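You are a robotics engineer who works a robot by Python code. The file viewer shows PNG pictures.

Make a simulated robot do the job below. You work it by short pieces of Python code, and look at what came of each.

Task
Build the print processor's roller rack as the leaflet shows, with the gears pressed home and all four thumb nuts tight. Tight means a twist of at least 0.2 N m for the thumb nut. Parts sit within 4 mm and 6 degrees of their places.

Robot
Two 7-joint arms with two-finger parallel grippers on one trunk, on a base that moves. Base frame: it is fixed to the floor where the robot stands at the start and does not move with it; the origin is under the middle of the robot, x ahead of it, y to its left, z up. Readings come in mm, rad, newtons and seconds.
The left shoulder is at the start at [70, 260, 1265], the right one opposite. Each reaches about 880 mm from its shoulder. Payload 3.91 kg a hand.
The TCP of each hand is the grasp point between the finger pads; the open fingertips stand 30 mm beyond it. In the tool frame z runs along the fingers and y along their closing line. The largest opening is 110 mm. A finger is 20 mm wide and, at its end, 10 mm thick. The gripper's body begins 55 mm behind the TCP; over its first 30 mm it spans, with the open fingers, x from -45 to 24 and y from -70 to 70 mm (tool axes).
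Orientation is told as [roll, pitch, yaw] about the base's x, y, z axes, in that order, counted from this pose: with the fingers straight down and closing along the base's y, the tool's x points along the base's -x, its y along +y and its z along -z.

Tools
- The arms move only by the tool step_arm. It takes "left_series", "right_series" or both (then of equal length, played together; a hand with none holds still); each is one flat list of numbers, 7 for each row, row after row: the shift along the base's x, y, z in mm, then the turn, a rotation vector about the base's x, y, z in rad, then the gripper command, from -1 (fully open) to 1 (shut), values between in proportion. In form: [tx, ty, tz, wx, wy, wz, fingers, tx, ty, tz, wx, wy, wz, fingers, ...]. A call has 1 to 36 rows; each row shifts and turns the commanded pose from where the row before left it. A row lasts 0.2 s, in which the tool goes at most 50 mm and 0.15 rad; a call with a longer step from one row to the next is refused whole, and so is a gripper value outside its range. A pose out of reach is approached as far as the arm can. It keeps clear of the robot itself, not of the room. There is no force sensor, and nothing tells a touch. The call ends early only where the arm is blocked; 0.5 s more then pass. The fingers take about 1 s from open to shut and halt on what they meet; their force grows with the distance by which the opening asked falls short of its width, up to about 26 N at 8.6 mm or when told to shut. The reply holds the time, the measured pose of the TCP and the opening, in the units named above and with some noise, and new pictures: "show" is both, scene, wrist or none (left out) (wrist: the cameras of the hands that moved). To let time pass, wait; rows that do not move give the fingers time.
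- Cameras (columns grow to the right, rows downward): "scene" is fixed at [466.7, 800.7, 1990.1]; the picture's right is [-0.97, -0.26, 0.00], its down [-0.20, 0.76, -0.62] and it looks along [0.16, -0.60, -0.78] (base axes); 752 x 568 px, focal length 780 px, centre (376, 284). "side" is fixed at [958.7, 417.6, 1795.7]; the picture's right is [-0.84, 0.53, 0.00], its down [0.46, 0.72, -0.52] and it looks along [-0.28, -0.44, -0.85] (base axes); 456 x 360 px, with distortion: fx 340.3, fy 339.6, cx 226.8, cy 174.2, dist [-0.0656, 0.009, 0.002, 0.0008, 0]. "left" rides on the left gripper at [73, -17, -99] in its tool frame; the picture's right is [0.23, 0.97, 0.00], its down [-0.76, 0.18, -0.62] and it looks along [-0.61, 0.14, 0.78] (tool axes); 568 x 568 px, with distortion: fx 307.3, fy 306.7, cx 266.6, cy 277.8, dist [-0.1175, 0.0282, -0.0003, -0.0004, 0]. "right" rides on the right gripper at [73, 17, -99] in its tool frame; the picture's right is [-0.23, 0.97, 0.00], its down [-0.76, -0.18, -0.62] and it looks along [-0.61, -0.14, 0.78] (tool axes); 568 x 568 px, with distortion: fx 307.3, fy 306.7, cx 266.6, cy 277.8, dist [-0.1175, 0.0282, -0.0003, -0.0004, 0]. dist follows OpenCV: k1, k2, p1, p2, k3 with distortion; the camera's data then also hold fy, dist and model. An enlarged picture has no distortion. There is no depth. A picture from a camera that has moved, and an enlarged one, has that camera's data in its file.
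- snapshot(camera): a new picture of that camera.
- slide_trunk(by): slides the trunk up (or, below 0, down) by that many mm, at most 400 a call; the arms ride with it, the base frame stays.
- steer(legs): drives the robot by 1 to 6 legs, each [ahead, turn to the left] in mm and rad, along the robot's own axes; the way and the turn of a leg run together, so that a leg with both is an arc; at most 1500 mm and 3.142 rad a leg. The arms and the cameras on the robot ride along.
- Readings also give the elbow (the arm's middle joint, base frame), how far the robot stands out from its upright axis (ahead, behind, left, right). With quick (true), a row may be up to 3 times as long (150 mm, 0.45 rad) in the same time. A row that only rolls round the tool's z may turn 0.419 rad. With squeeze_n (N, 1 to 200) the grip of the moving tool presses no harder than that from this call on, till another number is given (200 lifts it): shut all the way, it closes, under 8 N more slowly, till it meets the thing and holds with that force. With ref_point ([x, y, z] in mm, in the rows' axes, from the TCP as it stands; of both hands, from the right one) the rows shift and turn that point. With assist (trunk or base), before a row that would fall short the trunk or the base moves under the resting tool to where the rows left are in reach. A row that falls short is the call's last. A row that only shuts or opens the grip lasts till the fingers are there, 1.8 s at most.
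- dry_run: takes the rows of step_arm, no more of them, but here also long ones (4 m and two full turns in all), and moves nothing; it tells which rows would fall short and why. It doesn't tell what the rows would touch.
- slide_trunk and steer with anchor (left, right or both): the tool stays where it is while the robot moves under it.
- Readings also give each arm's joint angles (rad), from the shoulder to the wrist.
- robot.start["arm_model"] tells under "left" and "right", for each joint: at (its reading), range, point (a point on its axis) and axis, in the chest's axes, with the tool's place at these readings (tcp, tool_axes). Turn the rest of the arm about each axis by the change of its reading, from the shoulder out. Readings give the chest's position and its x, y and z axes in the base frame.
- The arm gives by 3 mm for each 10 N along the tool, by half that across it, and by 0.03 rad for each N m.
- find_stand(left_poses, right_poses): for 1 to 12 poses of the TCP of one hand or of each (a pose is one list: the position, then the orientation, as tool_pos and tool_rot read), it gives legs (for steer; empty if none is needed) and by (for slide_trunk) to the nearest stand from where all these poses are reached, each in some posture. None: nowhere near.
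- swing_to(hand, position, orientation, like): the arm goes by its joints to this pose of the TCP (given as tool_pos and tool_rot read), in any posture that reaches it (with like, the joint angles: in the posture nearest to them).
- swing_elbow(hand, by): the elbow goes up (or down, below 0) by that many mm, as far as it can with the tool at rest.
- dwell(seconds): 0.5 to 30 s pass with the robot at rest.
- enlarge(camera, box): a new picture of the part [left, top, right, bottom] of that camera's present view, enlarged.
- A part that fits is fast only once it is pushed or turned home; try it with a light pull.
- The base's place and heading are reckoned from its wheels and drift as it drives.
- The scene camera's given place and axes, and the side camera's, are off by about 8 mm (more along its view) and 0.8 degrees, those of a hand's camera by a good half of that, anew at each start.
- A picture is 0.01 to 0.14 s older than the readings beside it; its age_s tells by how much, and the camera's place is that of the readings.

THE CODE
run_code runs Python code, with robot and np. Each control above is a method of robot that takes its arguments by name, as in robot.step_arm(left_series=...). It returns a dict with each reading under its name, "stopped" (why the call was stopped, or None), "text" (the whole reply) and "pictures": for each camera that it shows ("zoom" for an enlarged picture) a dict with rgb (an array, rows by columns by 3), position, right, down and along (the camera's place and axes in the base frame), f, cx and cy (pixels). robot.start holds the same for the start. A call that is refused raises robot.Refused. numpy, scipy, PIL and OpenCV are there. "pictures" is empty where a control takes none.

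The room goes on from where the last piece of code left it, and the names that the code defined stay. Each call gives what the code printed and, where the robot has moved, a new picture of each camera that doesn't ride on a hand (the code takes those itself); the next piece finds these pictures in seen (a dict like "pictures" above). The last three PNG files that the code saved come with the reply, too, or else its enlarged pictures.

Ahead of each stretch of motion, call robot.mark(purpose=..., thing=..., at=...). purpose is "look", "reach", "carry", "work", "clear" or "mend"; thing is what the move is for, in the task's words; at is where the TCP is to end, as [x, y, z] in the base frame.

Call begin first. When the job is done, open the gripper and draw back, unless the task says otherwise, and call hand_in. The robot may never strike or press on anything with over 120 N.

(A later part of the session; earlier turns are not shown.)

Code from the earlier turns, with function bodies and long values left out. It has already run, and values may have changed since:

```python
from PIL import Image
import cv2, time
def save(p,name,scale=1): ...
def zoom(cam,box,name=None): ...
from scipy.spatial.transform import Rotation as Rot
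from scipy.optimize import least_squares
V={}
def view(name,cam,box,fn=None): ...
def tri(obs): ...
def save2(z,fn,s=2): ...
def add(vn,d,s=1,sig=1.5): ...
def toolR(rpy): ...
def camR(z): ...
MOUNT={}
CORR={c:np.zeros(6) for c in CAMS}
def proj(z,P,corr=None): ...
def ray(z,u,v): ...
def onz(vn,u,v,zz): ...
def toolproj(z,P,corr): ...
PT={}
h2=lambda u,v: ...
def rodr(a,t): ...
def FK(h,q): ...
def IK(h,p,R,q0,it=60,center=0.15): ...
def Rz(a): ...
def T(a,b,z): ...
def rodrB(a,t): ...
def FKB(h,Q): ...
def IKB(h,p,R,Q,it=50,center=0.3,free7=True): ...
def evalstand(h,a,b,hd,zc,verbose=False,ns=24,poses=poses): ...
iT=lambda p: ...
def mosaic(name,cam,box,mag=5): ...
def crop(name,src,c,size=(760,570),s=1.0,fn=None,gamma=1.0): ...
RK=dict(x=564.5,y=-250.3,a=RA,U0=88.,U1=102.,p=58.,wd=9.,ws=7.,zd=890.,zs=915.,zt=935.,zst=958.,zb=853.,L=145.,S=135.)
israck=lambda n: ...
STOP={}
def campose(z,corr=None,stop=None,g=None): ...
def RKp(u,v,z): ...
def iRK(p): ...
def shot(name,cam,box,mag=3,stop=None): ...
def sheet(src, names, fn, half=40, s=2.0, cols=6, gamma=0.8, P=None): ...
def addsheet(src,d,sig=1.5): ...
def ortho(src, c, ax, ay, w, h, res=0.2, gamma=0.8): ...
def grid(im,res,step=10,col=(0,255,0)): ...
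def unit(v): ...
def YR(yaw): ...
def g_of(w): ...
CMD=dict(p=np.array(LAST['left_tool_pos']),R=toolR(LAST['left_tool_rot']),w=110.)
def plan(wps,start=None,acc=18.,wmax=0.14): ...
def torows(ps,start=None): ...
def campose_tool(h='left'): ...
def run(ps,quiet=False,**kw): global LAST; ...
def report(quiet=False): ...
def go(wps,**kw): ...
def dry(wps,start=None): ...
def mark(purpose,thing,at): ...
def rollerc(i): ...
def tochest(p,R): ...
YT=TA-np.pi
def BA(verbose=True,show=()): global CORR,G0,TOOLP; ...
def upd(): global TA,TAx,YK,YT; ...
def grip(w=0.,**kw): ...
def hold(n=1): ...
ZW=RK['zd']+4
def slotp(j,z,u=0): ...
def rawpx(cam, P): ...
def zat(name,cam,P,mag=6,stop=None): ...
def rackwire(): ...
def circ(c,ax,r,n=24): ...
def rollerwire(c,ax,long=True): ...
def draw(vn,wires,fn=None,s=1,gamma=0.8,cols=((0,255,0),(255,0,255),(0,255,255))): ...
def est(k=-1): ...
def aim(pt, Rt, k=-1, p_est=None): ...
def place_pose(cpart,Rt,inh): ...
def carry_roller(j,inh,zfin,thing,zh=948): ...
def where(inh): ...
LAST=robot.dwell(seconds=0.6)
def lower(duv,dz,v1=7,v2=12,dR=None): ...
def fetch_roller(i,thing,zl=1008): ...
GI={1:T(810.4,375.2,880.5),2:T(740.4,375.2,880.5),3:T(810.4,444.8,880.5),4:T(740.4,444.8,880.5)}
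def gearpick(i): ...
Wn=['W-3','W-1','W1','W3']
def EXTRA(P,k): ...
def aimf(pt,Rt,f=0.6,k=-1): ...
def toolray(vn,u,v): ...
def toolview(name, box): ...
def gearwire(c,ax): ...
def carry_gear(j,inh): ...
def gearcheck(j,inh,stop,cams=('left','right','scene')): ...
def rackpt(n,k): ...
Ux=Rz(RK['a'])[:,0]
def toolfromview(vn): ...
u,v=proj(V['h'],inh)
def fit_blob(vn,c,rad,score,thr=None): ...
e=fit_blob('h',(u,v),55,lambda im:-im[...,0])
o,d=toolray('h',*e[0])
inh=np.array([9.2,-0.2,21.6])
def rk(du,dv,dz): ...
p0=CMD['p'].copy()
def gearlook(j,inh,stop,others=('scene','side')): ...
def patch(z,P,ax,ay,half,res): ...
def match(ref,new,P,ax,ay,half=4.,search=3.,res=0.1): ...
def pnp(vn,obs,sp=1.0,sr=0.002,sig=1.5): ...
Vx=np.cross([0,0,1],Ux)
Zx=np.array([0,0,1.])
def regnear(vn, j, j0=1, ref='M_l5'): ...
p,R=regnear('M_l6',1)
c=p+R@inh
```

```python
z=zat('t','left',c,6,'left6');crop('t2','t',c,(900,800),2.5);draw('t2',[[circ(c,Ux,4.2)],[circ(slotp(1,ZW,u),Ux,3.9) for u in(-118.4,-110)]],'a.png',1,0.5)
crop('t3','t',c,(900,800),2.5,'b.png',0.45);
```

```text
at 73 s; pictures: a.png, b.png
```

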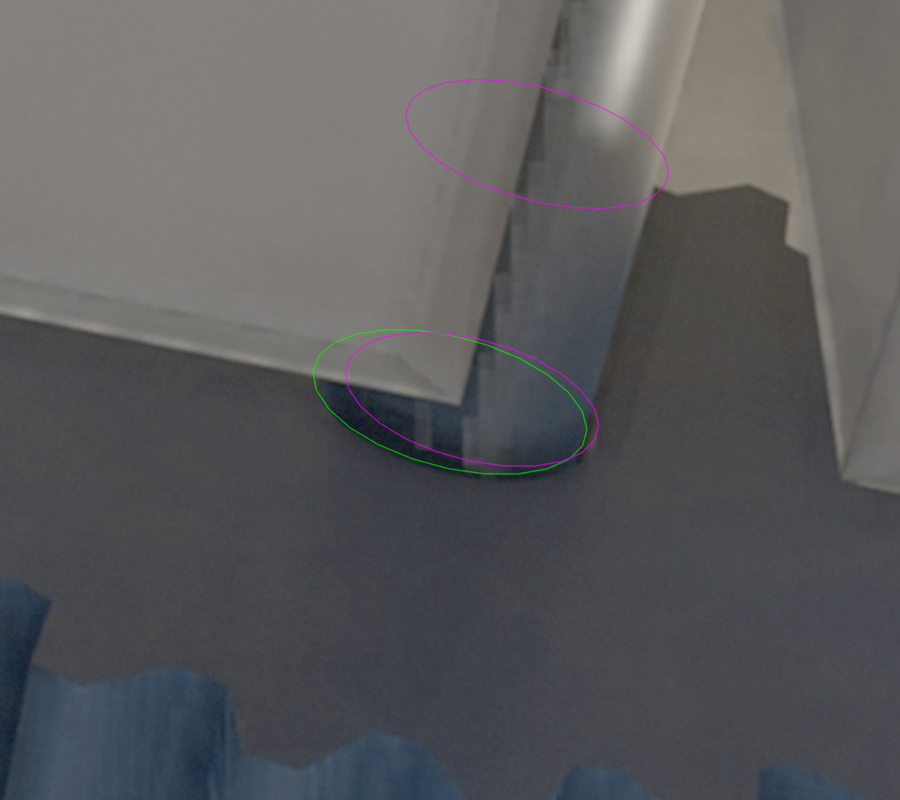

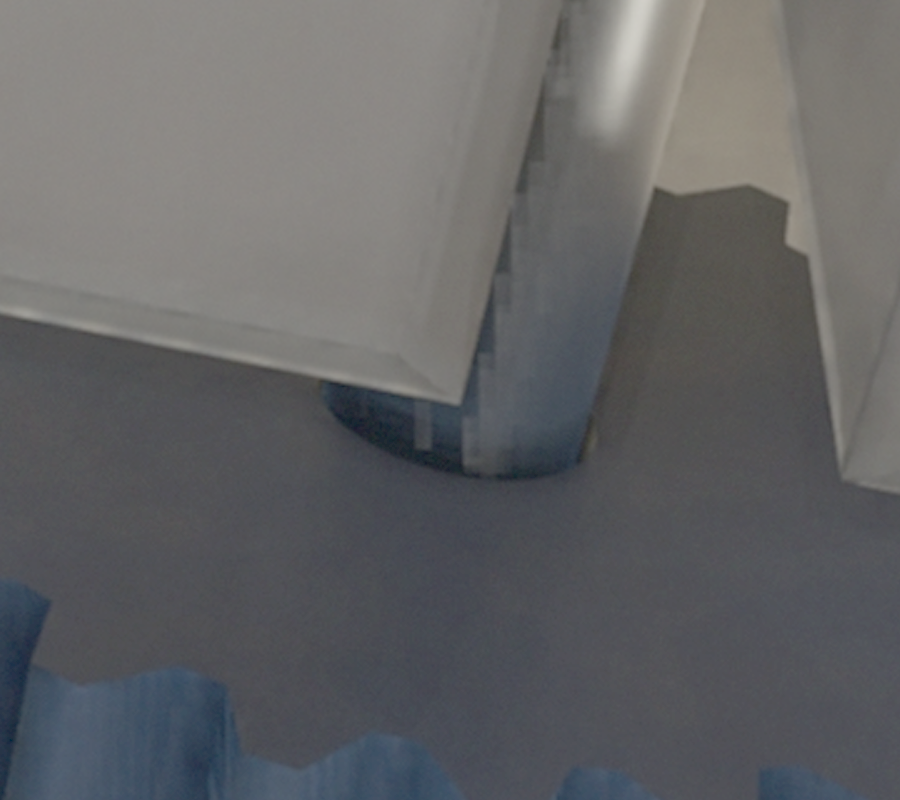

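```python
RF={'fl':RKp(95,147,RK['zt']),'nl':RKp(-95,147,RK['zt']),'flb':RKp(92,150,RK['zb']),'nlb':RKp(-92,150,RK['zb'])}
for k,P in RF.items(): zat('ref_'+k,'scene',P,6)
def rackmove():
    out={}
    for k,P in RF.items():
        zat('_n','scene',P,6);vd=unit(P-campose(V['_n'])[1]);ax=unit(np.cross(vd,Zx));ay=np.cross(vd,ax)
        m=match('ref_'+k,'_n',P,ax,ay,10.,8.,0.25)
        out[k]=None if m is None else ((Rz(-RK['a'])@(onz('_n',*m[0],P[2])-P))[:2].round(2).tolist(),round(float(m[1]),2))
    print('rack moved',out)
def gearin():
    # the gear's shift in the hand, from its top teeth
    toolview('_h',[215,200,345,330]);P=np.array([3.,0,0.]);m=match('gref','_h',P,np.array([1.,0,0]),np.array([0,1.,0]),7.,5.,0.1)
    if m is None: print('gear in hand: no match');return 0
    o,d=toolray('_h',*m[0]);q=o+d*(0-o[2])/d[2]-P;print('gear shift in hand',q,round(float(m[1]),2));return q[0]
toolview('gref',[215,200,345,330])
def pressstate(j,stop):
    shot('M_'+stop,'left',[100,100,460,330],3,stop);p,R=regnear('M_'+stop,j);s=gearin();c=p+R@(inh+[s,0,0])
    cc=CMD['p']+CMD['R']@inh;print('gear face by vision',iRK(c),'commanded',iRK(cc),'tool-cmd',Rz(-RK['a'])@(p-CMD['p']),'open',LAST['left_opening']);rackmove();return c,R
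go([dict(p=CMD['p']+rk(6,-0.3,-0.3),v=2.5)])
c,R=pressstate(1,'left7')
crop('c8','M_left7',c+Ux*10,(900,700),1.2);draw('c8',[rackwire(),gearwire(c,R[:,0]),rollerwire(PT['W1']+Ux*121,Ux)],'a.png',1,0.6);
```

```text
t 73.5 cmd [ 457.25 -179.17  924.46] read-cmd [-0.65  0.37  2.14] [-0.2  3.2 -2.4] cam-cmd [-0.43 -1.16  2.17] [-0.2  0.5 -1.6] open 42.6 
  q [1.367, 0.175, -2.046, 1.784, -1.107, -0.3, 0.691] elbow [638.4, -79.8, 1296.8] chest [145.1, 100.3, 1387.9]
pnp 7 [-0.21  0.63 -1.5 ] [ 0.2  -0.11 -0.28] res 1.3 0.54
pnp 7 [-0.22  0.64 -1.55] [ 0.29 -0.07 -0.11] res 0.9 0.46
gear shift in hand [-0.   -0.01  0.  ] 0.98
gear face by vision [-111.92   33.9   903.48] commanded [-111.42   34.56  902.86] tool-cmd [-0.49 -0.64  0.62] open 42.6
rack moved {'fl': ([-0.01, 0.01], 1.0), 'nl': ([-0.01, 0.02], 0.99), 'flb': ([0.01, 0.01], 0.97), 'nlb': ([-0.02, -0.01], 0.95)}
at 74 s; pictures: scene, side, a.png
```

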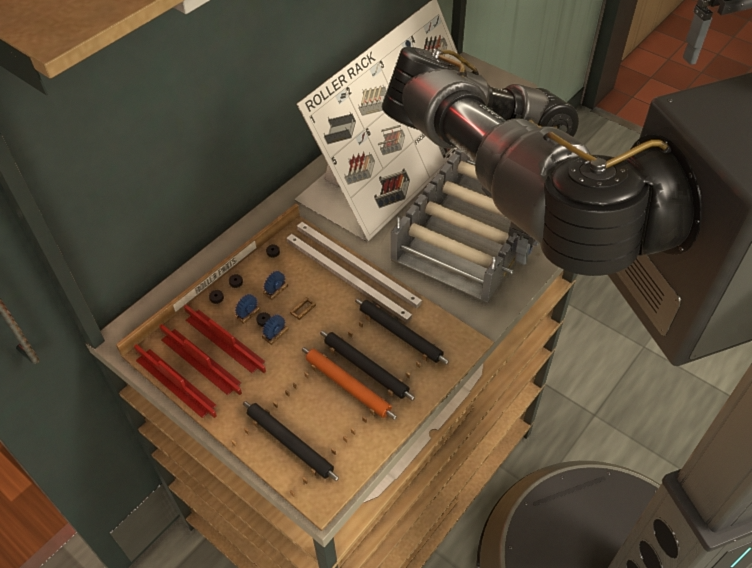

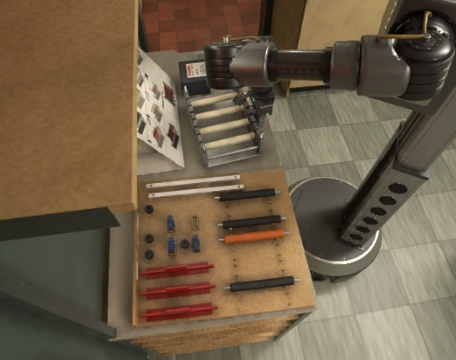

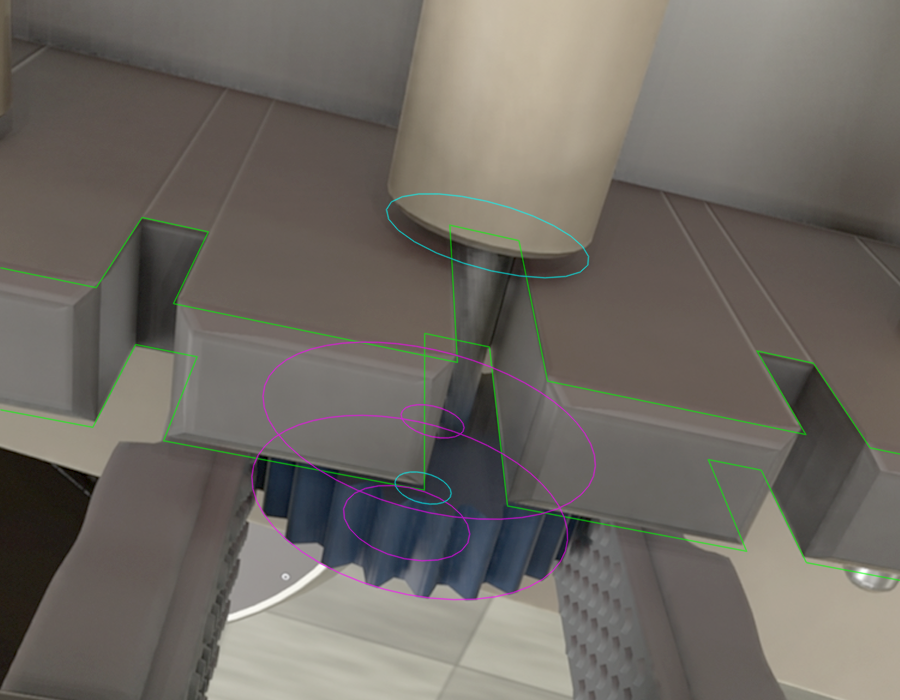

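```python
go([dict(p=CMD['p']+rk(6,-0.6,0.2),v=2.5)])
c,R=pressstate(1,'left8')
crop('c8','M_left8',c+Ux*10,(900,700),1.2);draw('c8',[rackwire(),gearwire(c,R[:,0]),rollerwire(PT['W1']+Ux*121,Ux)],'a.png',1,0.6);
```

```text
t 74.4 cmd [ 462.87 -181.36  924.66] read-cmd [-2.57  1.16  1.74] [ 3.1  7.4 -0.4] cam-cmd [-2.75  0.22  2.77] [ 3.3  5.6 -0.9] open 42.6 
  q [1.368, 0.183, -2.044, 1.773, -1.101, -0.288, 0.674] elbow [641.8, -79.7, 1301.7] chest [142.3, 100.4, 1388.3]
pnp 4 [-0.73 -0.26 -1.33] [0.02 0.03 0.04] res 1.7 0.72
pnp 5 [-0.76 -0.25 -1.37] [0.05 0.04 0.18] res 1.7 0.66
gear in hand: no match
gear face by vision [-108.93   33.01  904.41] commanded [-105.42   33.96  903.06] tool-cmd [-3.37 -0.98  1.4 ] open 42.6
rack moved {'fl': ([-0.0, 0.01], 1.0), 'nl': ([-0.01, 0.02], 0.99), 'flb': ([0.01, 0.02], 0.97), 'nlb': ([-0.02, -0.01], 0.94)}
at 74 s; pictures: scene, side, a.png
```

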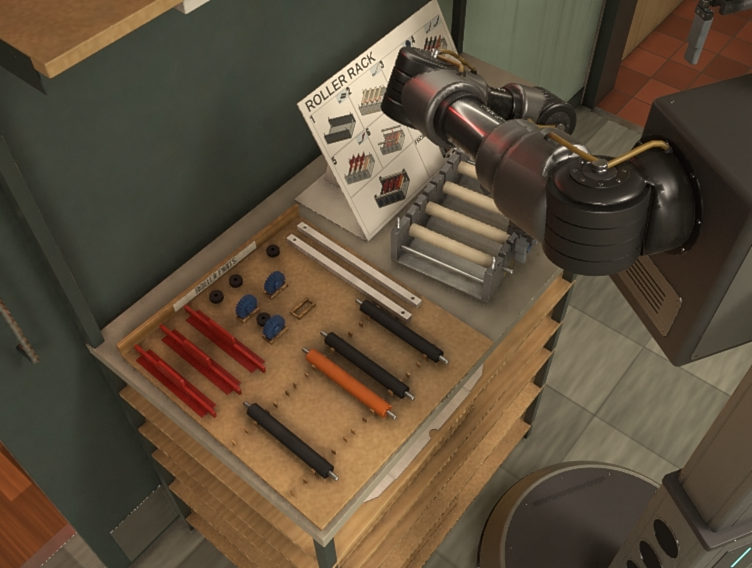

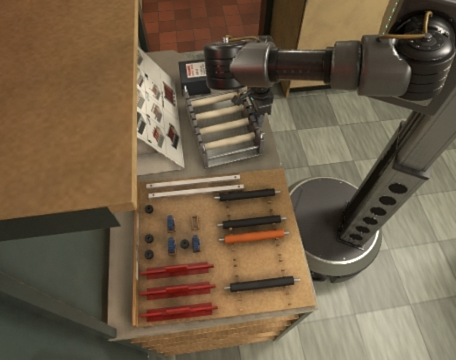

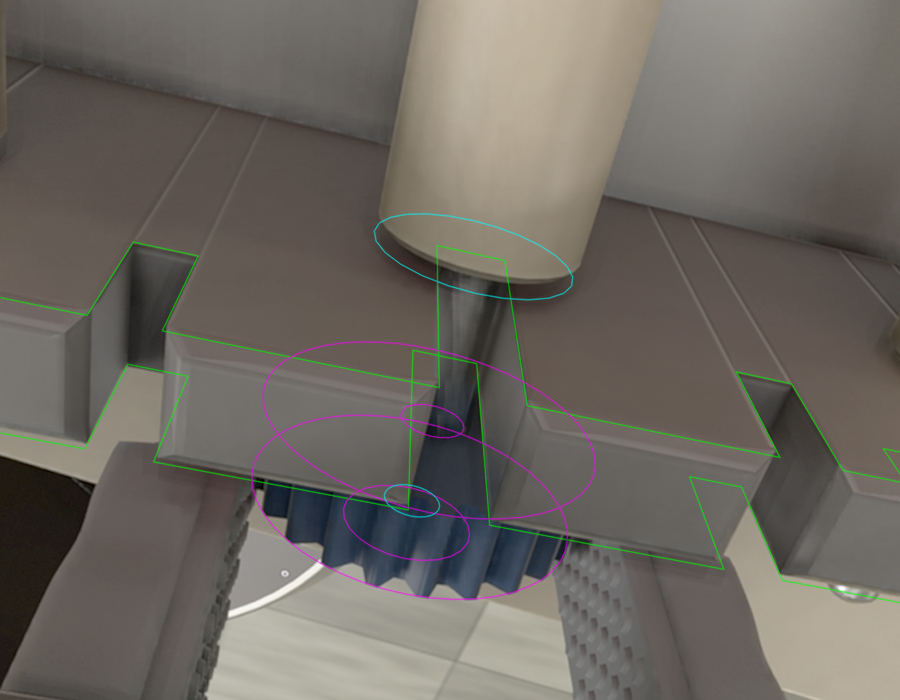

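```python
Lp=np.array([PT[n] for n in PT if n[0]=='L']);Lc=Lp.mean(0);Ln=np.linalg.svd(Lp-Lc)[2][2];Ln*=np.sign(Ln[2])
lx=unit(PT['L9']-PT['L8']);ly=unit(np.cross(lx,Ln));ly*=-np.sign(ly[2])
cen=(PT['L9']+PT['L10'])/2;print(np.linalg.norm(PT['L9']-PT['L8']),np.linalg.norm(PT['L10']-PT['L8']))
zat('lf1','side',cen,6);zat('lf2','scene',cen,6)
a=ortho('lf1',cen,lx,ly,110,90,0.1);b=ortho('M_sc0',cen,lx,ly,110,90,0.1)
Image.fromarray(a).save('a.png');Image.fromarray(b).save('b.png')
save(robot.snapshot(camera='right')['pictures']['right'],'c.png')
```

```text
78.51897759933988 55.74122126607683
at 74 s; pictures: a.png, b.png, c.png
```

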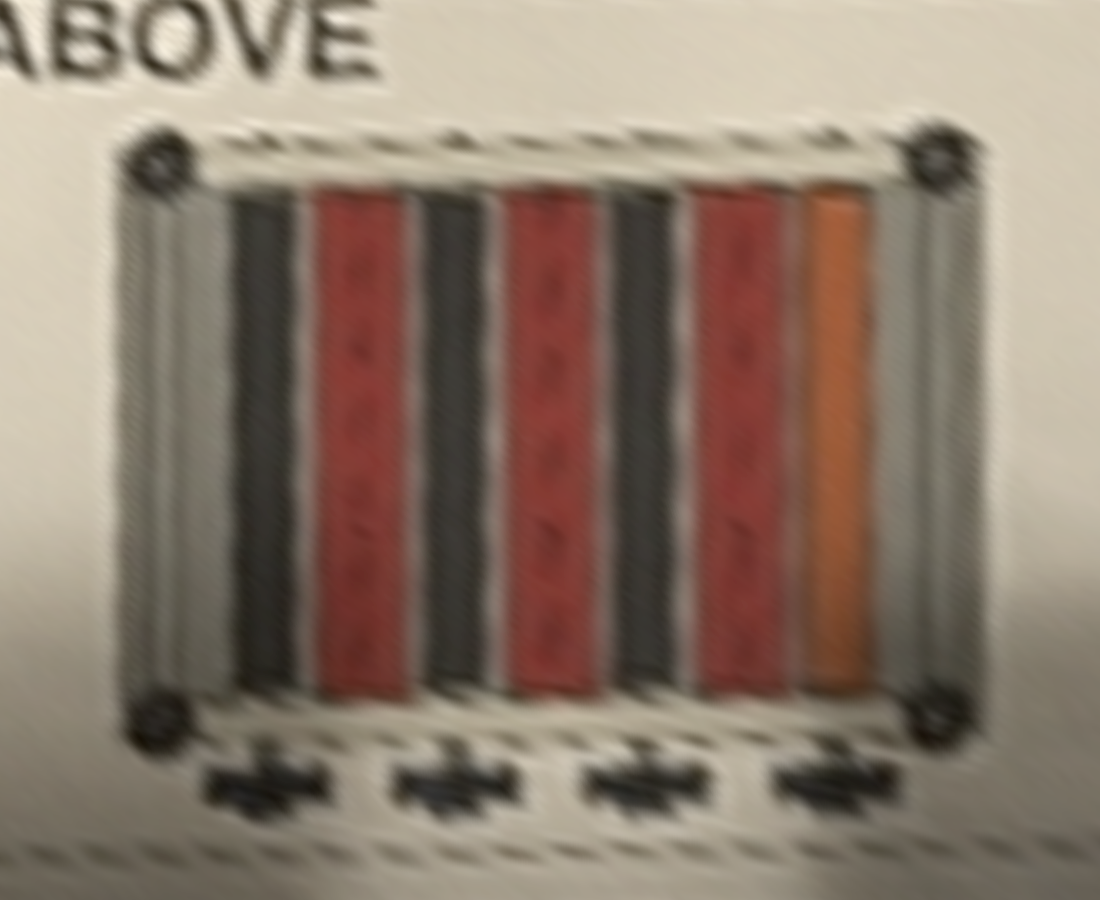

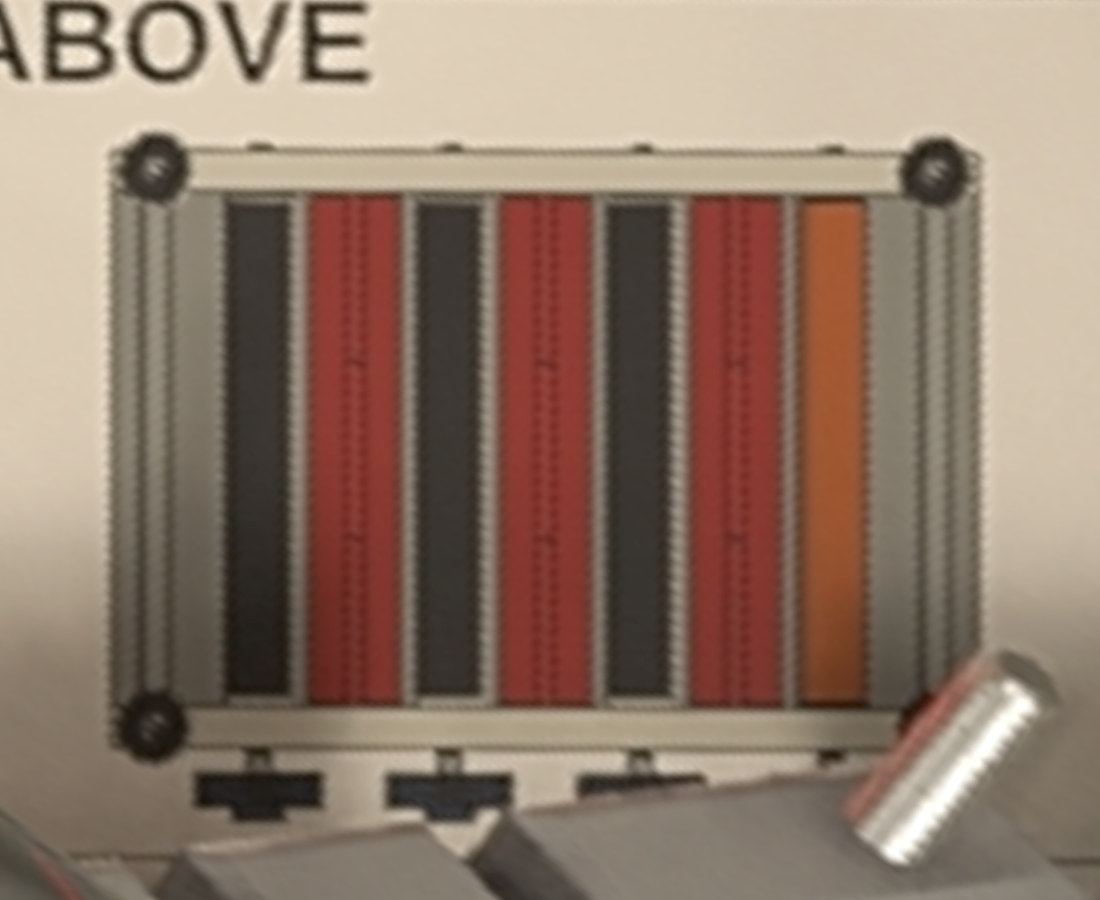

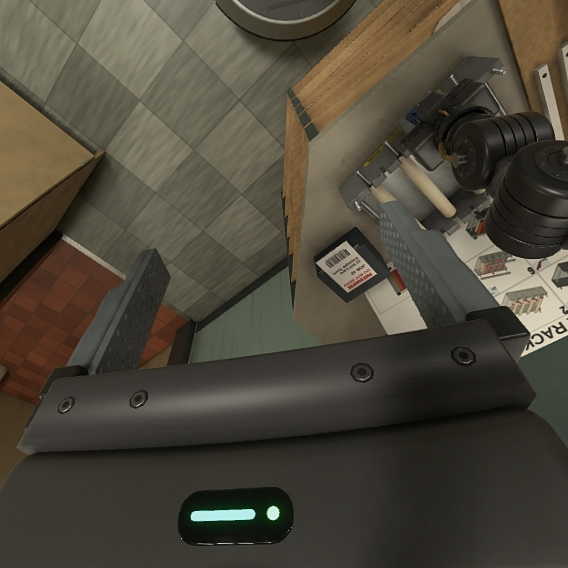

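```python
print(LAST['robot x, y, heading'],LAST['chest axes'])
def regnear(vn,j,j0=1,ref='M_l5'):
    for it in range(2):
        obs=[]
        for jj in range(j0-2,j0+3):
            if abs(jj)>3 or abs(jj+j-j0)>3: continue
            for sv in(-1,1):
                w=RK['wd' if jj%2 else 'ws']/2+1.5;sh=Vx*(j-j0)*RK['p']/2
                z=dict(V[ref]);z['position']=z['position']+sh;V['_ref']=z
                for u in(-89.5,-100.5):
                    P=RKp(u,jj*RK['p']/2+sv*w,RK['zt']-0.5)
                    m=match('_ref',vn,P+sh,Ux,Vx,3.,3. if it==0 else 1.)
                    if m and m[1]>0.72: obs.append((P+sh,m[0]))
                if jj%2==0:
                    for zz in(RK['zs'],RK['zb']):
                        P=RKp(-RK['U0'],jj*RK['p']/2+sv*RK['ws']/2,zz);m=match('_ref',vn,P+sh,Vx,Zx,4. if zz>900 else 6.,5. if it==0 else 2.,0.15)
                        if m and m[1]>0.72: obs.append((P+sh,m[0]))
        pnp(vn,obs)
    return toolfromview(vn)
def rollerend(vn,j):
    # axial place of the roller body's near end, from its outline in the hand view
    z=V[vn];g=cv2.GaussianBlur(z['rgb'].astype(np.float32).mean(2),(0,0),1);best=[]
    us=np.arange(-92,-80,0.1);th=np.linspace(-0.9,0.9,15)
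    prof=[]
    for u in us:
        P=np.array([slotp(j,ZW+12*np.cos(t),u)+Vx*12*np.sin(t) for t in th]);uv=proj(z,P).astype(np.float32);prof.append(cv2.remap(g,uv[None,:,0],uv[None,:,1],cv2.INTER_LINEAR).mean())
    d=np.gradient(np.array(prof));return us[d.argmax()]
ZW=RK['zd']+4
def gearin():
    toolview('_h',[215,200,345,330]);P=np.array([-2.8,0,0.]);m=match('gref','_h',P,np.array([1.,0,0]),np.array([0,1.,0]),3.5,4.,0.1)
    if m is None: print('gear in hand: no match');return 0
    o,d=toolray('_h',*m[0]);q=o+d*(0-o[2])/d[2]-P;print('gear shift in hand',q,round(float(m[1]),2));return q[0]
def pressstate(j,stop):
    shot('M_'+stop,'left',[100,60,460,330],3,stop);p,R=regnear('M_'+stop,j);s=gearin();c=p+R@(inh+[s,0,0]);e=rollerend('M_'+stop,j)
    cc=CMD['p']+CMD['R']@inh;print('gear face by vision',iRK(c),'commanded',iRK(cc),'roller end',round(e,2),'face - end',round(iRK(c)[0]-e,2),'open',LAST['left_opening']);rackmove();return c,R
for vn in('M_l5','M_l6','M_left7','M_left8'): print(vn,rollerend(vn,1))
pressstate(1,'left8')
go([dict(p=CMD['p']+rk(1.5,0,0),v=1.5)]);print(LAST['robot x, y, heading'],LAST['chest axes'])
c,R=pressstate(1,'left9')
crop('c8','M_left9',c+Ux*10,(900,700),1.2);draw('c8',[rackwire(),gearwire(c,R[:,0]),rollerwire(PT['W1']+Ux*121,Ux)],'a.png',1,0.6);
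```

```text
[141.4, 100.6, -0.947] [[0.582, -0.8132, 0.0007], [0.8132, 0.582, 0.0007], [-0.001, 0.0001, 1.0]]
M_l5 -86.20000000000033
M_l6 -84.20000000000044
M_left7 -84.10000000000045
M_left8 -84.40000000000043
pnp 14 [-0.91 -0.25 -1.28] [-0.57 -2.19 -1.78] res 2.0 0.76
pnp 15 [-0.93 -0.27 -1.27] [-0.4  -2.32 -1.55] res 2.3 0.75
gear shift in hand [-0.   -0.01  0.  ] 0.98
gear face by vision [-108.83   33.07  904.36] commanded [-105.42   33.96  903.06] roller end -84.3 face - end -24.53 open 42.6
rack moved {'fl': ([-0.0, 0.01], 1.0), 'nl': ([-0.01, 0.02], 0.99), 'flb': ([0.01, 0.02], 0.97), 'nlb': ([-0.02, -0.0], 0.94)}
t 74.9 cmd [ 464.32 -181.76  924.66] read-cmd [-4.02  1.56  1.44] [ 2.7  9.6 -0.4] cam-cmd [-4.22  0.62  2.57] [ 3.3  6.9 -0.8] open 42.6 
  q [1.368, 0.185, -2.044, 1.772, -1.1, -0.286, 0.67] elbow [641.8, -79.7, 1301.7] chest [142.1, 100.4, 1388.4]
[141.4, 100.6, -0.947] [[0.5821, -0.8131, 0.0009], [0.8131, 0.5821, 0.0009], [-0.0012, 0.0002, 1.0]]
pnp 14 [-0.86 -0.31 -1.27] [-0.41 -2.37 -1.69] res 2.4 0.85
pnp 15 [-0.88 -0.32 -1.28] [-0.36 -2.49 -1.6 ] res 2.1 0.73
gear shift in hand [-0.01 -0.01 -0.  ] 0.98
gear face by vision [-108.81   33.04  904.12] commanded [-103.92   33.96  903.06] roller end -84.2 face - end -24.61 open 42.6
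rack moved {'fl': ([-0.0, 0.01], 1.0), 'nl': ([-0.01, 0.02], 0.99), 'flb': ([0.01, 0.02], 0.97), 'nlb': ([-0.02, -0.01], 0.95)}
at 75 s; pictures: scene, side, a.png
```

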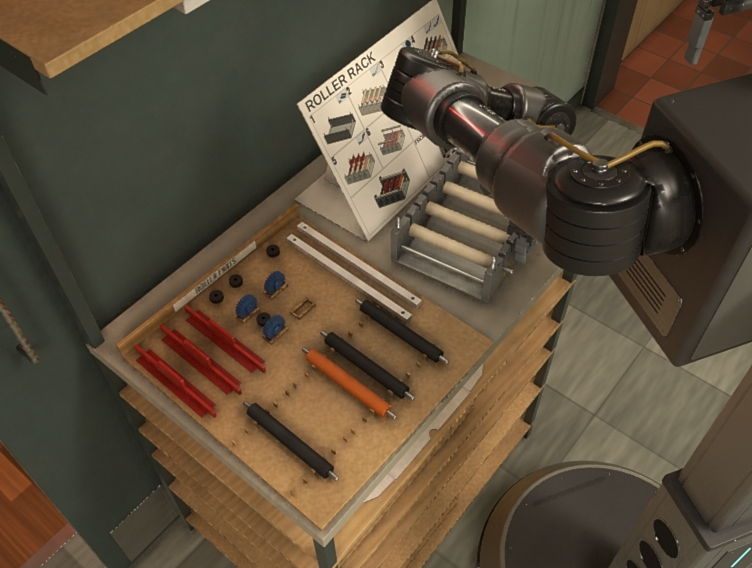

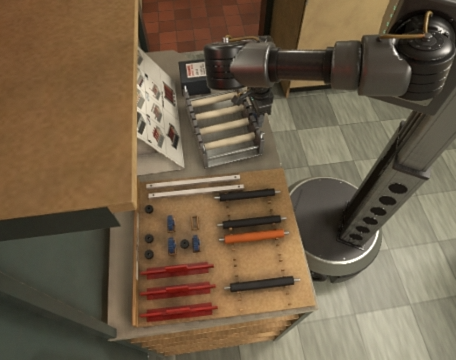

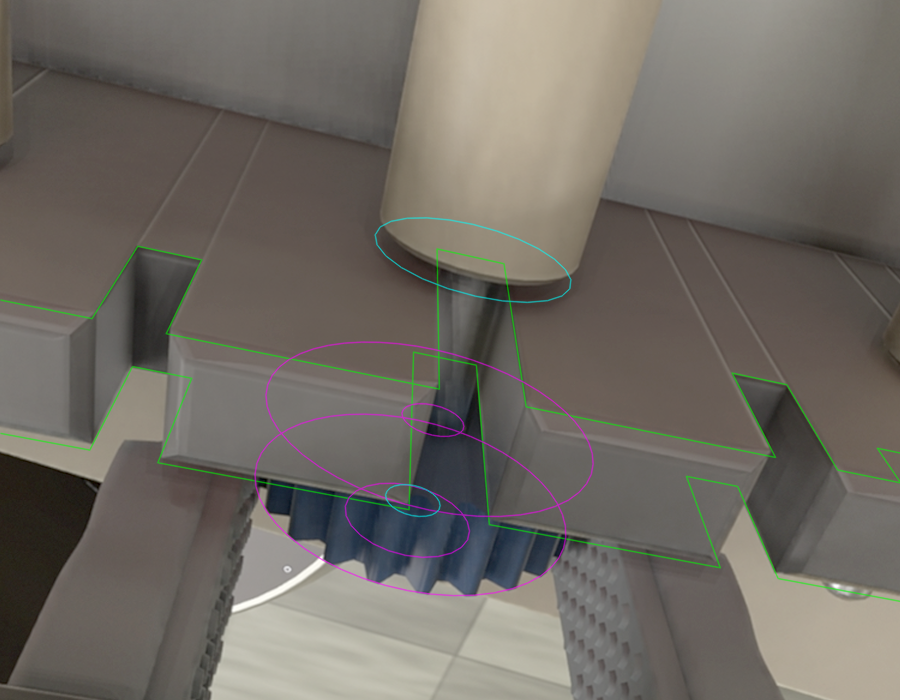

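```python
go([dict(p=CMD['p']+rk(-10.3,-0.3,0.5),v=4)])
c,R=pressstate(1,'left10')
crop('c8','M_left10',c+Ux*10,(900,700),1.2);draw('c8',[rackwire(),gearwire(c,R[:,0]),rollerwire(PT['W1']+Ux*121,Ux)],'a.png',1,0.6);
```

```text
t 75.9 cmd [ 454.31 -179.29  925.16] read-cmd [ 1.39 -0.71  1.34] [-0.9  4.4  0.7] cam-cmd [ 1.93 -2.16  1.96] [ 1.7  0.3 -0.3] open 42.6 
  q [1.365, 0.175, -2.042, 1.784, -1.112, -0.3, 0.693] elbow [642.1, -81.1, 1298.9] chest [145.6, 99.5, 1388.9]
pnp 17 [ 0.01  0.81 -1.42] [-0.22 -1.13 -2.22] res 1.7 0.56
pnp 17 [ 0.01  0.83 -1.44] [-0.27 -1.1  -2.08] res 1.5 0.51
gear shift in hand [ 0.   -0.01 -0.  ] 0.98
gear face by vision [-111.91   33.07  904.01] commanded [-114.22   33.66  903.56] roller end -87.2 face - end -24.71 open 42.6
rack moved {'fl': ([0.01, -0.01], 1.0), 'nl': ([0.0, 0.01], 0.99), 'flb': ([0.02, 0.02], 0.97), 'nlb': ([-0.02, -0.02], 0.94)}
at 76 s; pictures: scene, side, a.png
```

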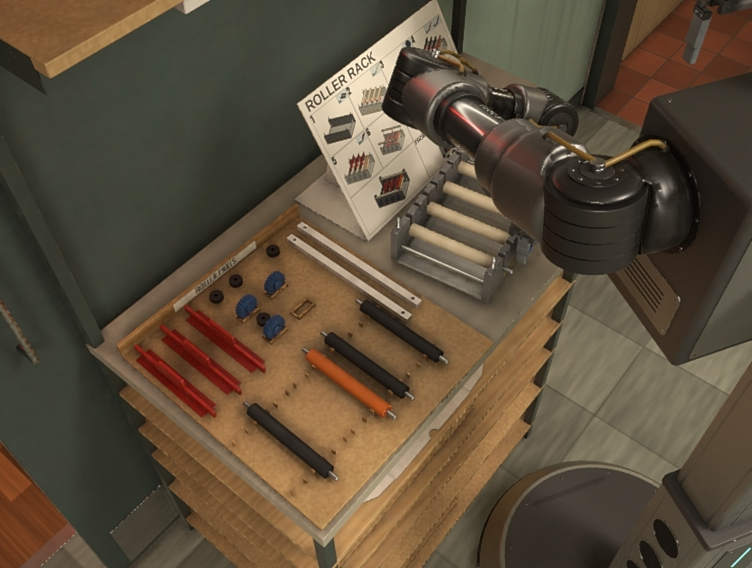

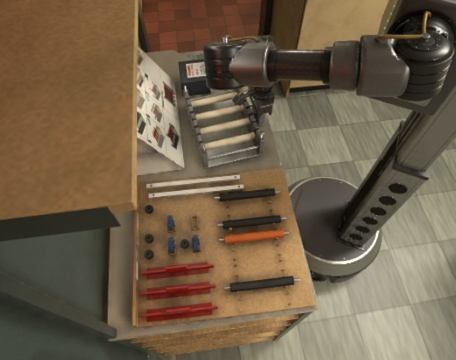

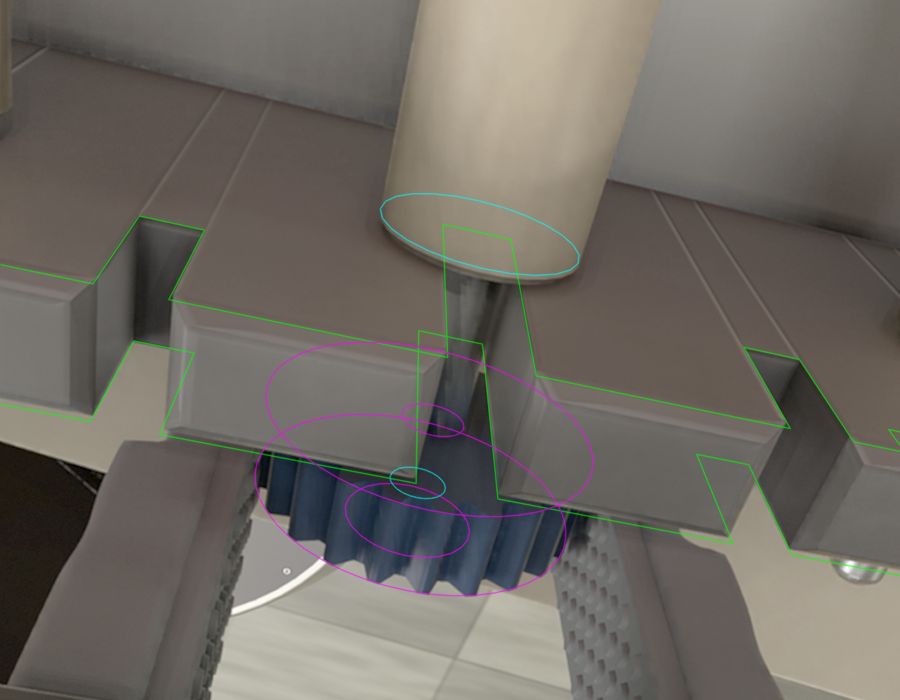

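```python
def release_gear():
    mark('clear','gear',CMD['p']+rk(3.2,0,0))
    k1=dict(CMD);k1['p']=CMD['p']+rk(3.2,0,0);k2=dict(k1);k2['w']=54
    run([k1,k2],quiet=True)
def fetch_gear(i):
    pick=gearpick(i)+[0,0,-1];mark('reach','gear',pick);p0=CMD['p'].copy()
    w=[dict(p=p0+[0,0,25],v=20),dict(p=np.r_[p0[:2],1008],r=25),dict(p=np.r_[pick[:2],1005],yaw=YT,w=55,r=50),dict(p=pick+[0,0,35],v=35),dict(p=pick+[0,0,6],v=14),dict(p=pick,v=6)]
    go(w);grip(0);assert 41<LAST['left_opening']<45
    pg=(est(-1)[0]+est(-2)[0])/2;Rg=est(-1)[1];inh=Rg.T@(GI[i]-pg);print('in hand by kinematics',inh)
    return inh
def bore_in_hand(inh,fn='a.png'):
    toolview('h',[215,170,345,300]);u,v=proj(V['h'],inh*[1,0,1])
    e=fit_blob('h',(u,v),58,lambda im:im[...,2]/(im[...,0]+im[...,1]+im[...,2]+6));o,d=toolray('h',*e[0]);q=o+d*(inh[2]-o[2])/d[2];print('bore',e,q)
    draw('h',[gearwire(q,[1,0,0])],fn,1.6,0.6);return q
release_gear()
inh=fetch_gear(1)
inh=bore_in_hand(inh)
zat('t','right',slotp(0,ZW,-110),4,'t');save(V['t'],'b.png',1.4)
```

```text
t 81.0 cmd [884.25  -0.56 899.2 ] read-cmd [-1.15  0.56 -0.2 ] [ 1.8 -0.8  5.9] cam-cmd [ 0.47 -0.71  0.86] [ 3.7 -2.7  6.2] open 54.2 
  q [1.351, 0.86, -2.147, 1.086, -0.84, 0.185, -0.714] elbow [766.8, 143.4, 1312.8] chest [144.6, 99.3, 1386.4]
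t 82.1 cmd [884.25  -0.56 899.2 ] read-cmd [ 0.35 -0.94  1.3 ] [ 3.2 -2.6  1.9] cam-cmd [-0.49 -2.01  1.71] [ 2.8 -3.1 -0.6] open 42.5 
  q [1.354, 0.86, -2.147, 1.087, -0.841, 0.185, -0.716] elbow [768.0, 143.6, 1316.6] chest [144.6, 99.4, 1386.4]
in hand by kinematics [ 9.83 -0.7  19.93]
bore ((240.55897521972656, 235.1114501953125), (31.906213760375977, 83.62234497070312), 106.04025268554688) [ 9.14  0.01 19.93]
at 82 s; pictures: scene, side, a.png, b.png
```

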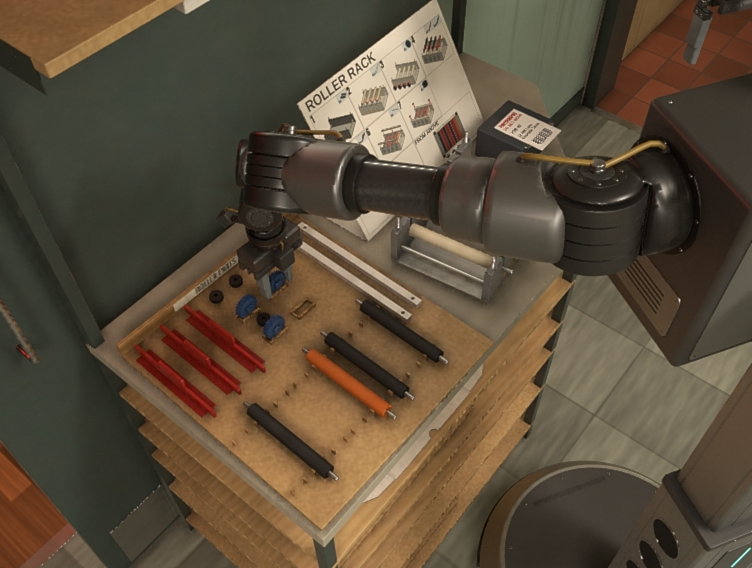

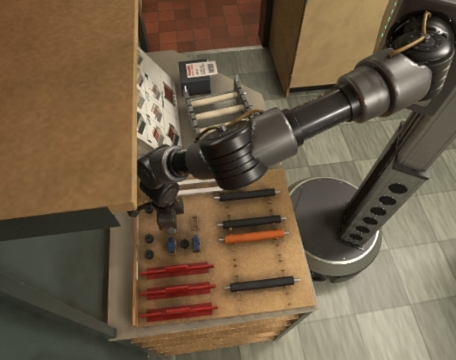

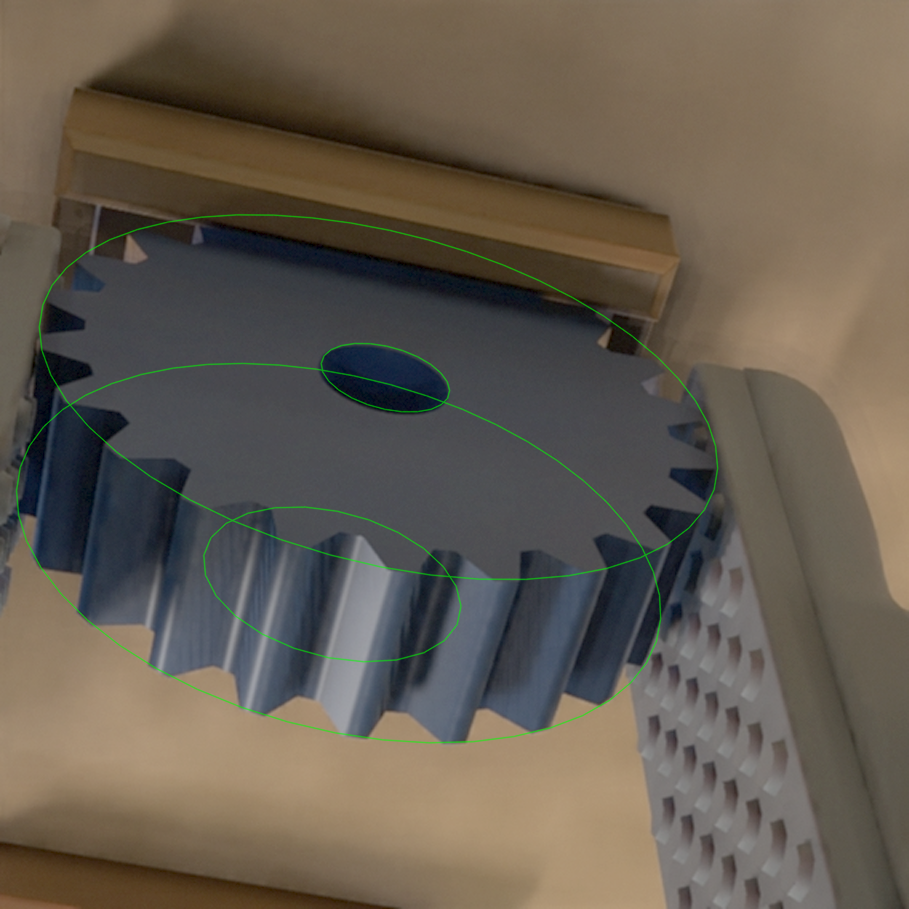

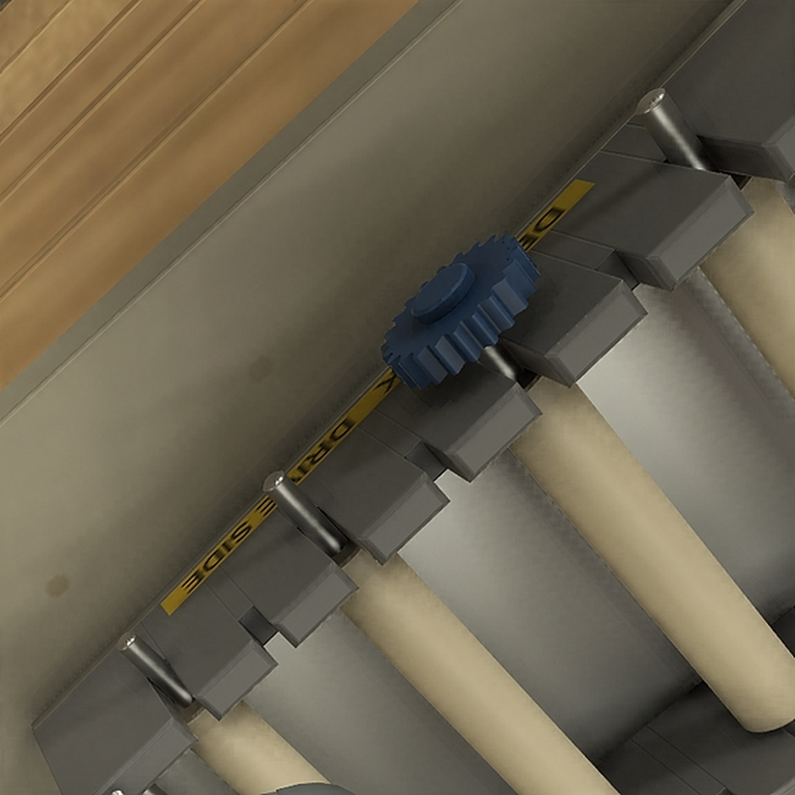

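```python
inh=np.array([9.25,0,19.75]);toolview('gref',[215,200,345,330])
def preinsert(j,stop):
    shot('M_'+stop,'left',[60,60,500,330],4,stop);p,R=regnear('M_'+stop,j);s=gearin();c=p+R@(inh+[s,0,0]);tip=PT['W%d'%j]
    pe,Re=est();print('vision rel tip',iRK(c)-iRK(tip),'est rel tip',iRK(pe+Re@inh)-iRK(tip),'axis',(Rz(-RK['a'])@R[:,0]*1000).round(1),'roller end',rollerend('M_'+stop,j))
    crop('c8','M_'+stop,c+Ux*5,(900,700),1.6);draw('c8',[rackwire()+[circ(tip,Ux,3.9)],gearwire(c,R[:,0])],'a.png',1,0.6)
    return iRK(c)-iRK(tip)
w=carry_gear(-1,inh);go(w)
rel=preinsert(-1,'left11')
```

```text
t 87.1 cmd [ 424.74 -240.08  923.71] read-cmd [-0.14 -0.42  0.69] [ 0.   0.  -3.6] cam-cmd [-0.6  -0.82  2.17] [-0.9 -1.6 -4.6] open 42.5 
  q [1.363, 0.012, -2.025, 1.55, -1.11, -0.199, 0.641] elbow [592.9, -116.8, 1297.8] chest [144.5, 99.7, 1390.7]
pnp 21 [-0.7   0.03 -1.24] [0.56 0.39 0.06] res 2.4 0.45
pnp 22 [-0.66  0.01 -1.22] [ 0.71  0.62 -0.27] res 2.0 0.37
gear shift in hand [0.03 0.06 0.  ] 0.68
vision rel tip [-5.03 -1.09  1.01] est rel tip [-4.18 -0.74  1.44] axis [1000.    -4.8    1. ] roller end -86.8000000000003
at 87 s; pictures: scene, side, a.png
```

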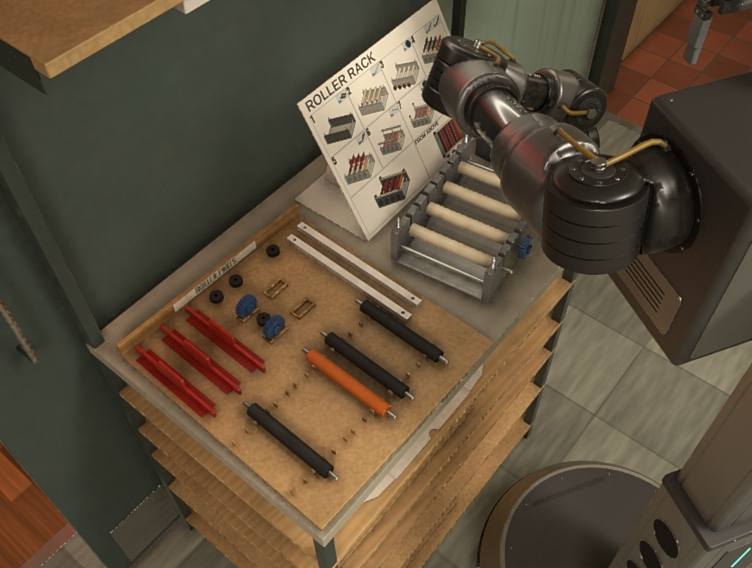

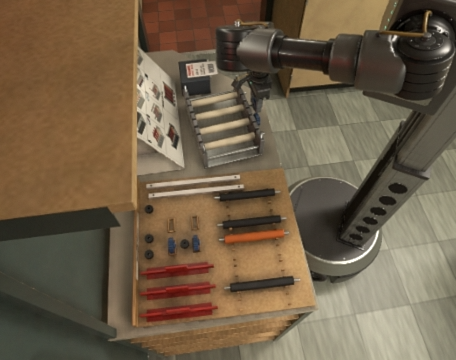

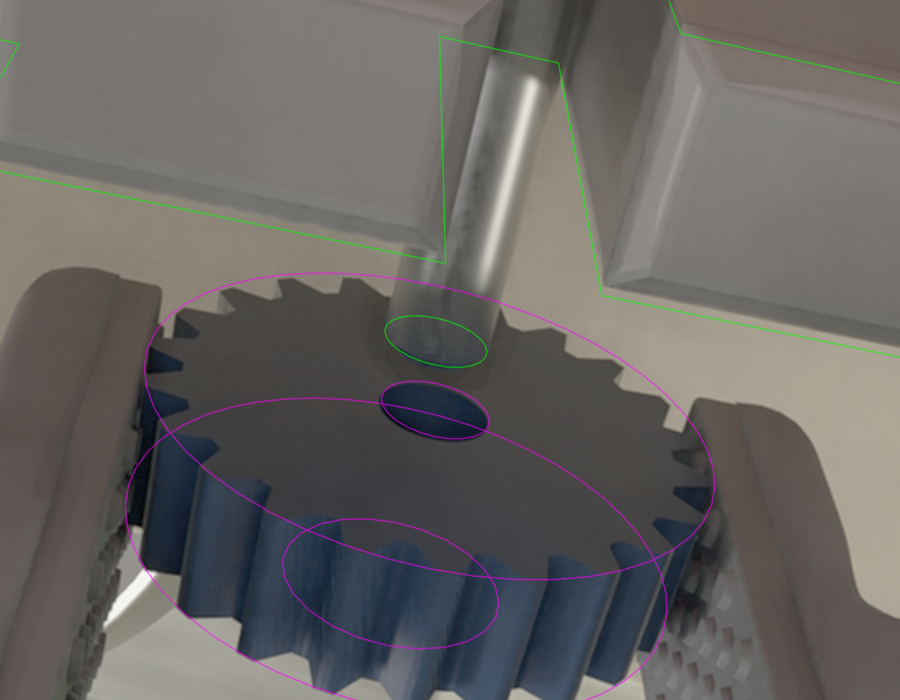

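```python
def insert_gear(j,rel,stop,dyaw=0.):
    u0=iRK(PT['W%d'%j])[0]+rel[0];p0=CMD['p'].copy();dv,dz=-0.85*rel[1],-0.9*rel[2]
    mark('work','gear',p0+rk(-108.8-u0,dv,dz));e0=Ux@(est()[0]-CMD['p'])
    go([dict(p=p0+rk(1.5,dv,dz),R=Rz(dyaw)@CMD['R'],v=2.5),dict(p=p0+rk(-116-u0,dv,dz),v=3)])
    lag=e0-Ux@(est()[0]-CMD['p']);print('lag',lag)
    if lag>1.8: print('not on the shaft');return False
    go([dict(p=p0+rk(-110-u0,dv,dz),v=4),dict(p=p0+rk(-104.5-u0,dv,dz),v=2.5)])
    c,R=pressstate(j,stop)
    crop('c8','M_'+stop,c+Ux*10,(900,700),1.2);draw('c8',[rackwire(),gearwire(c,R[:,0])],'a.png',1,0.6);return True
def pull_gear(j,stop):
    go([dict(p=CMD['p']+rk(-9.3,0,0),v=4)]);return pressstate(j,stop)
ok=insert_gear(-1,rel,'left12',0.004)
```

```text
t 88.4 cmd [ 435.93 -242.24  922.8 ] read-cmd [-1.03 -0.46  0.5 ] [-1.9  0.5 -1.6] cam-cmd [0.11 0.23 1.53] [-1.3 -0.9  0.3] open 42.5 
  q [1.363, 0.031, -2.025, 1.534, -1.103, -0.192, 0.616] elbow [597.2, -114.2, 1298.9] chest [144.6, 99.9, 1390.7]
lag 0.22059533376236087
t 89.4 cmd [ 447.01 -245.33  922.8 ] read-cmd [-4.51  0.23  1.8 ] [ 0.5  1.9 -3.6] cam-cmd [-4.73 -0.76  2.14] [-0.6  1.8 -3.1] open 42.5 
  q [1.367, 0.042, -2.026, 1.517, -1.096, -0.176, 0.588] elbow [600.9, -112.5, 1297.9] chest [143.8, 100.1, 1389.3]
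pnp 12 [-0.54  0.53 -0.85] [ 1.67 -2.38 -0.2 ] res 10.9 2.36
pnp 14 [-0.69  0.67 -0.97] [ 0.32 -2.67 -0.87] res 2.5 0.84
gear shift in hand [-0.02 -0.    0.  ] 0.71
gear face by vision [-108.43  -33.49  904.03] commanded [-103.47  -32.08  903.05] roller end -84.0 face - end -24.43 open 42.5
rack moved {'fl': ([0.0, -0.01], 0.99), 'nl': ([0.0, 0.02], 0.99), 'flb': ([0.03, 0.01], 0.97), 'nlb': ([-0.01, 0.11], 0.9)}
at 89 s; pictures: scene, side, a.png
```

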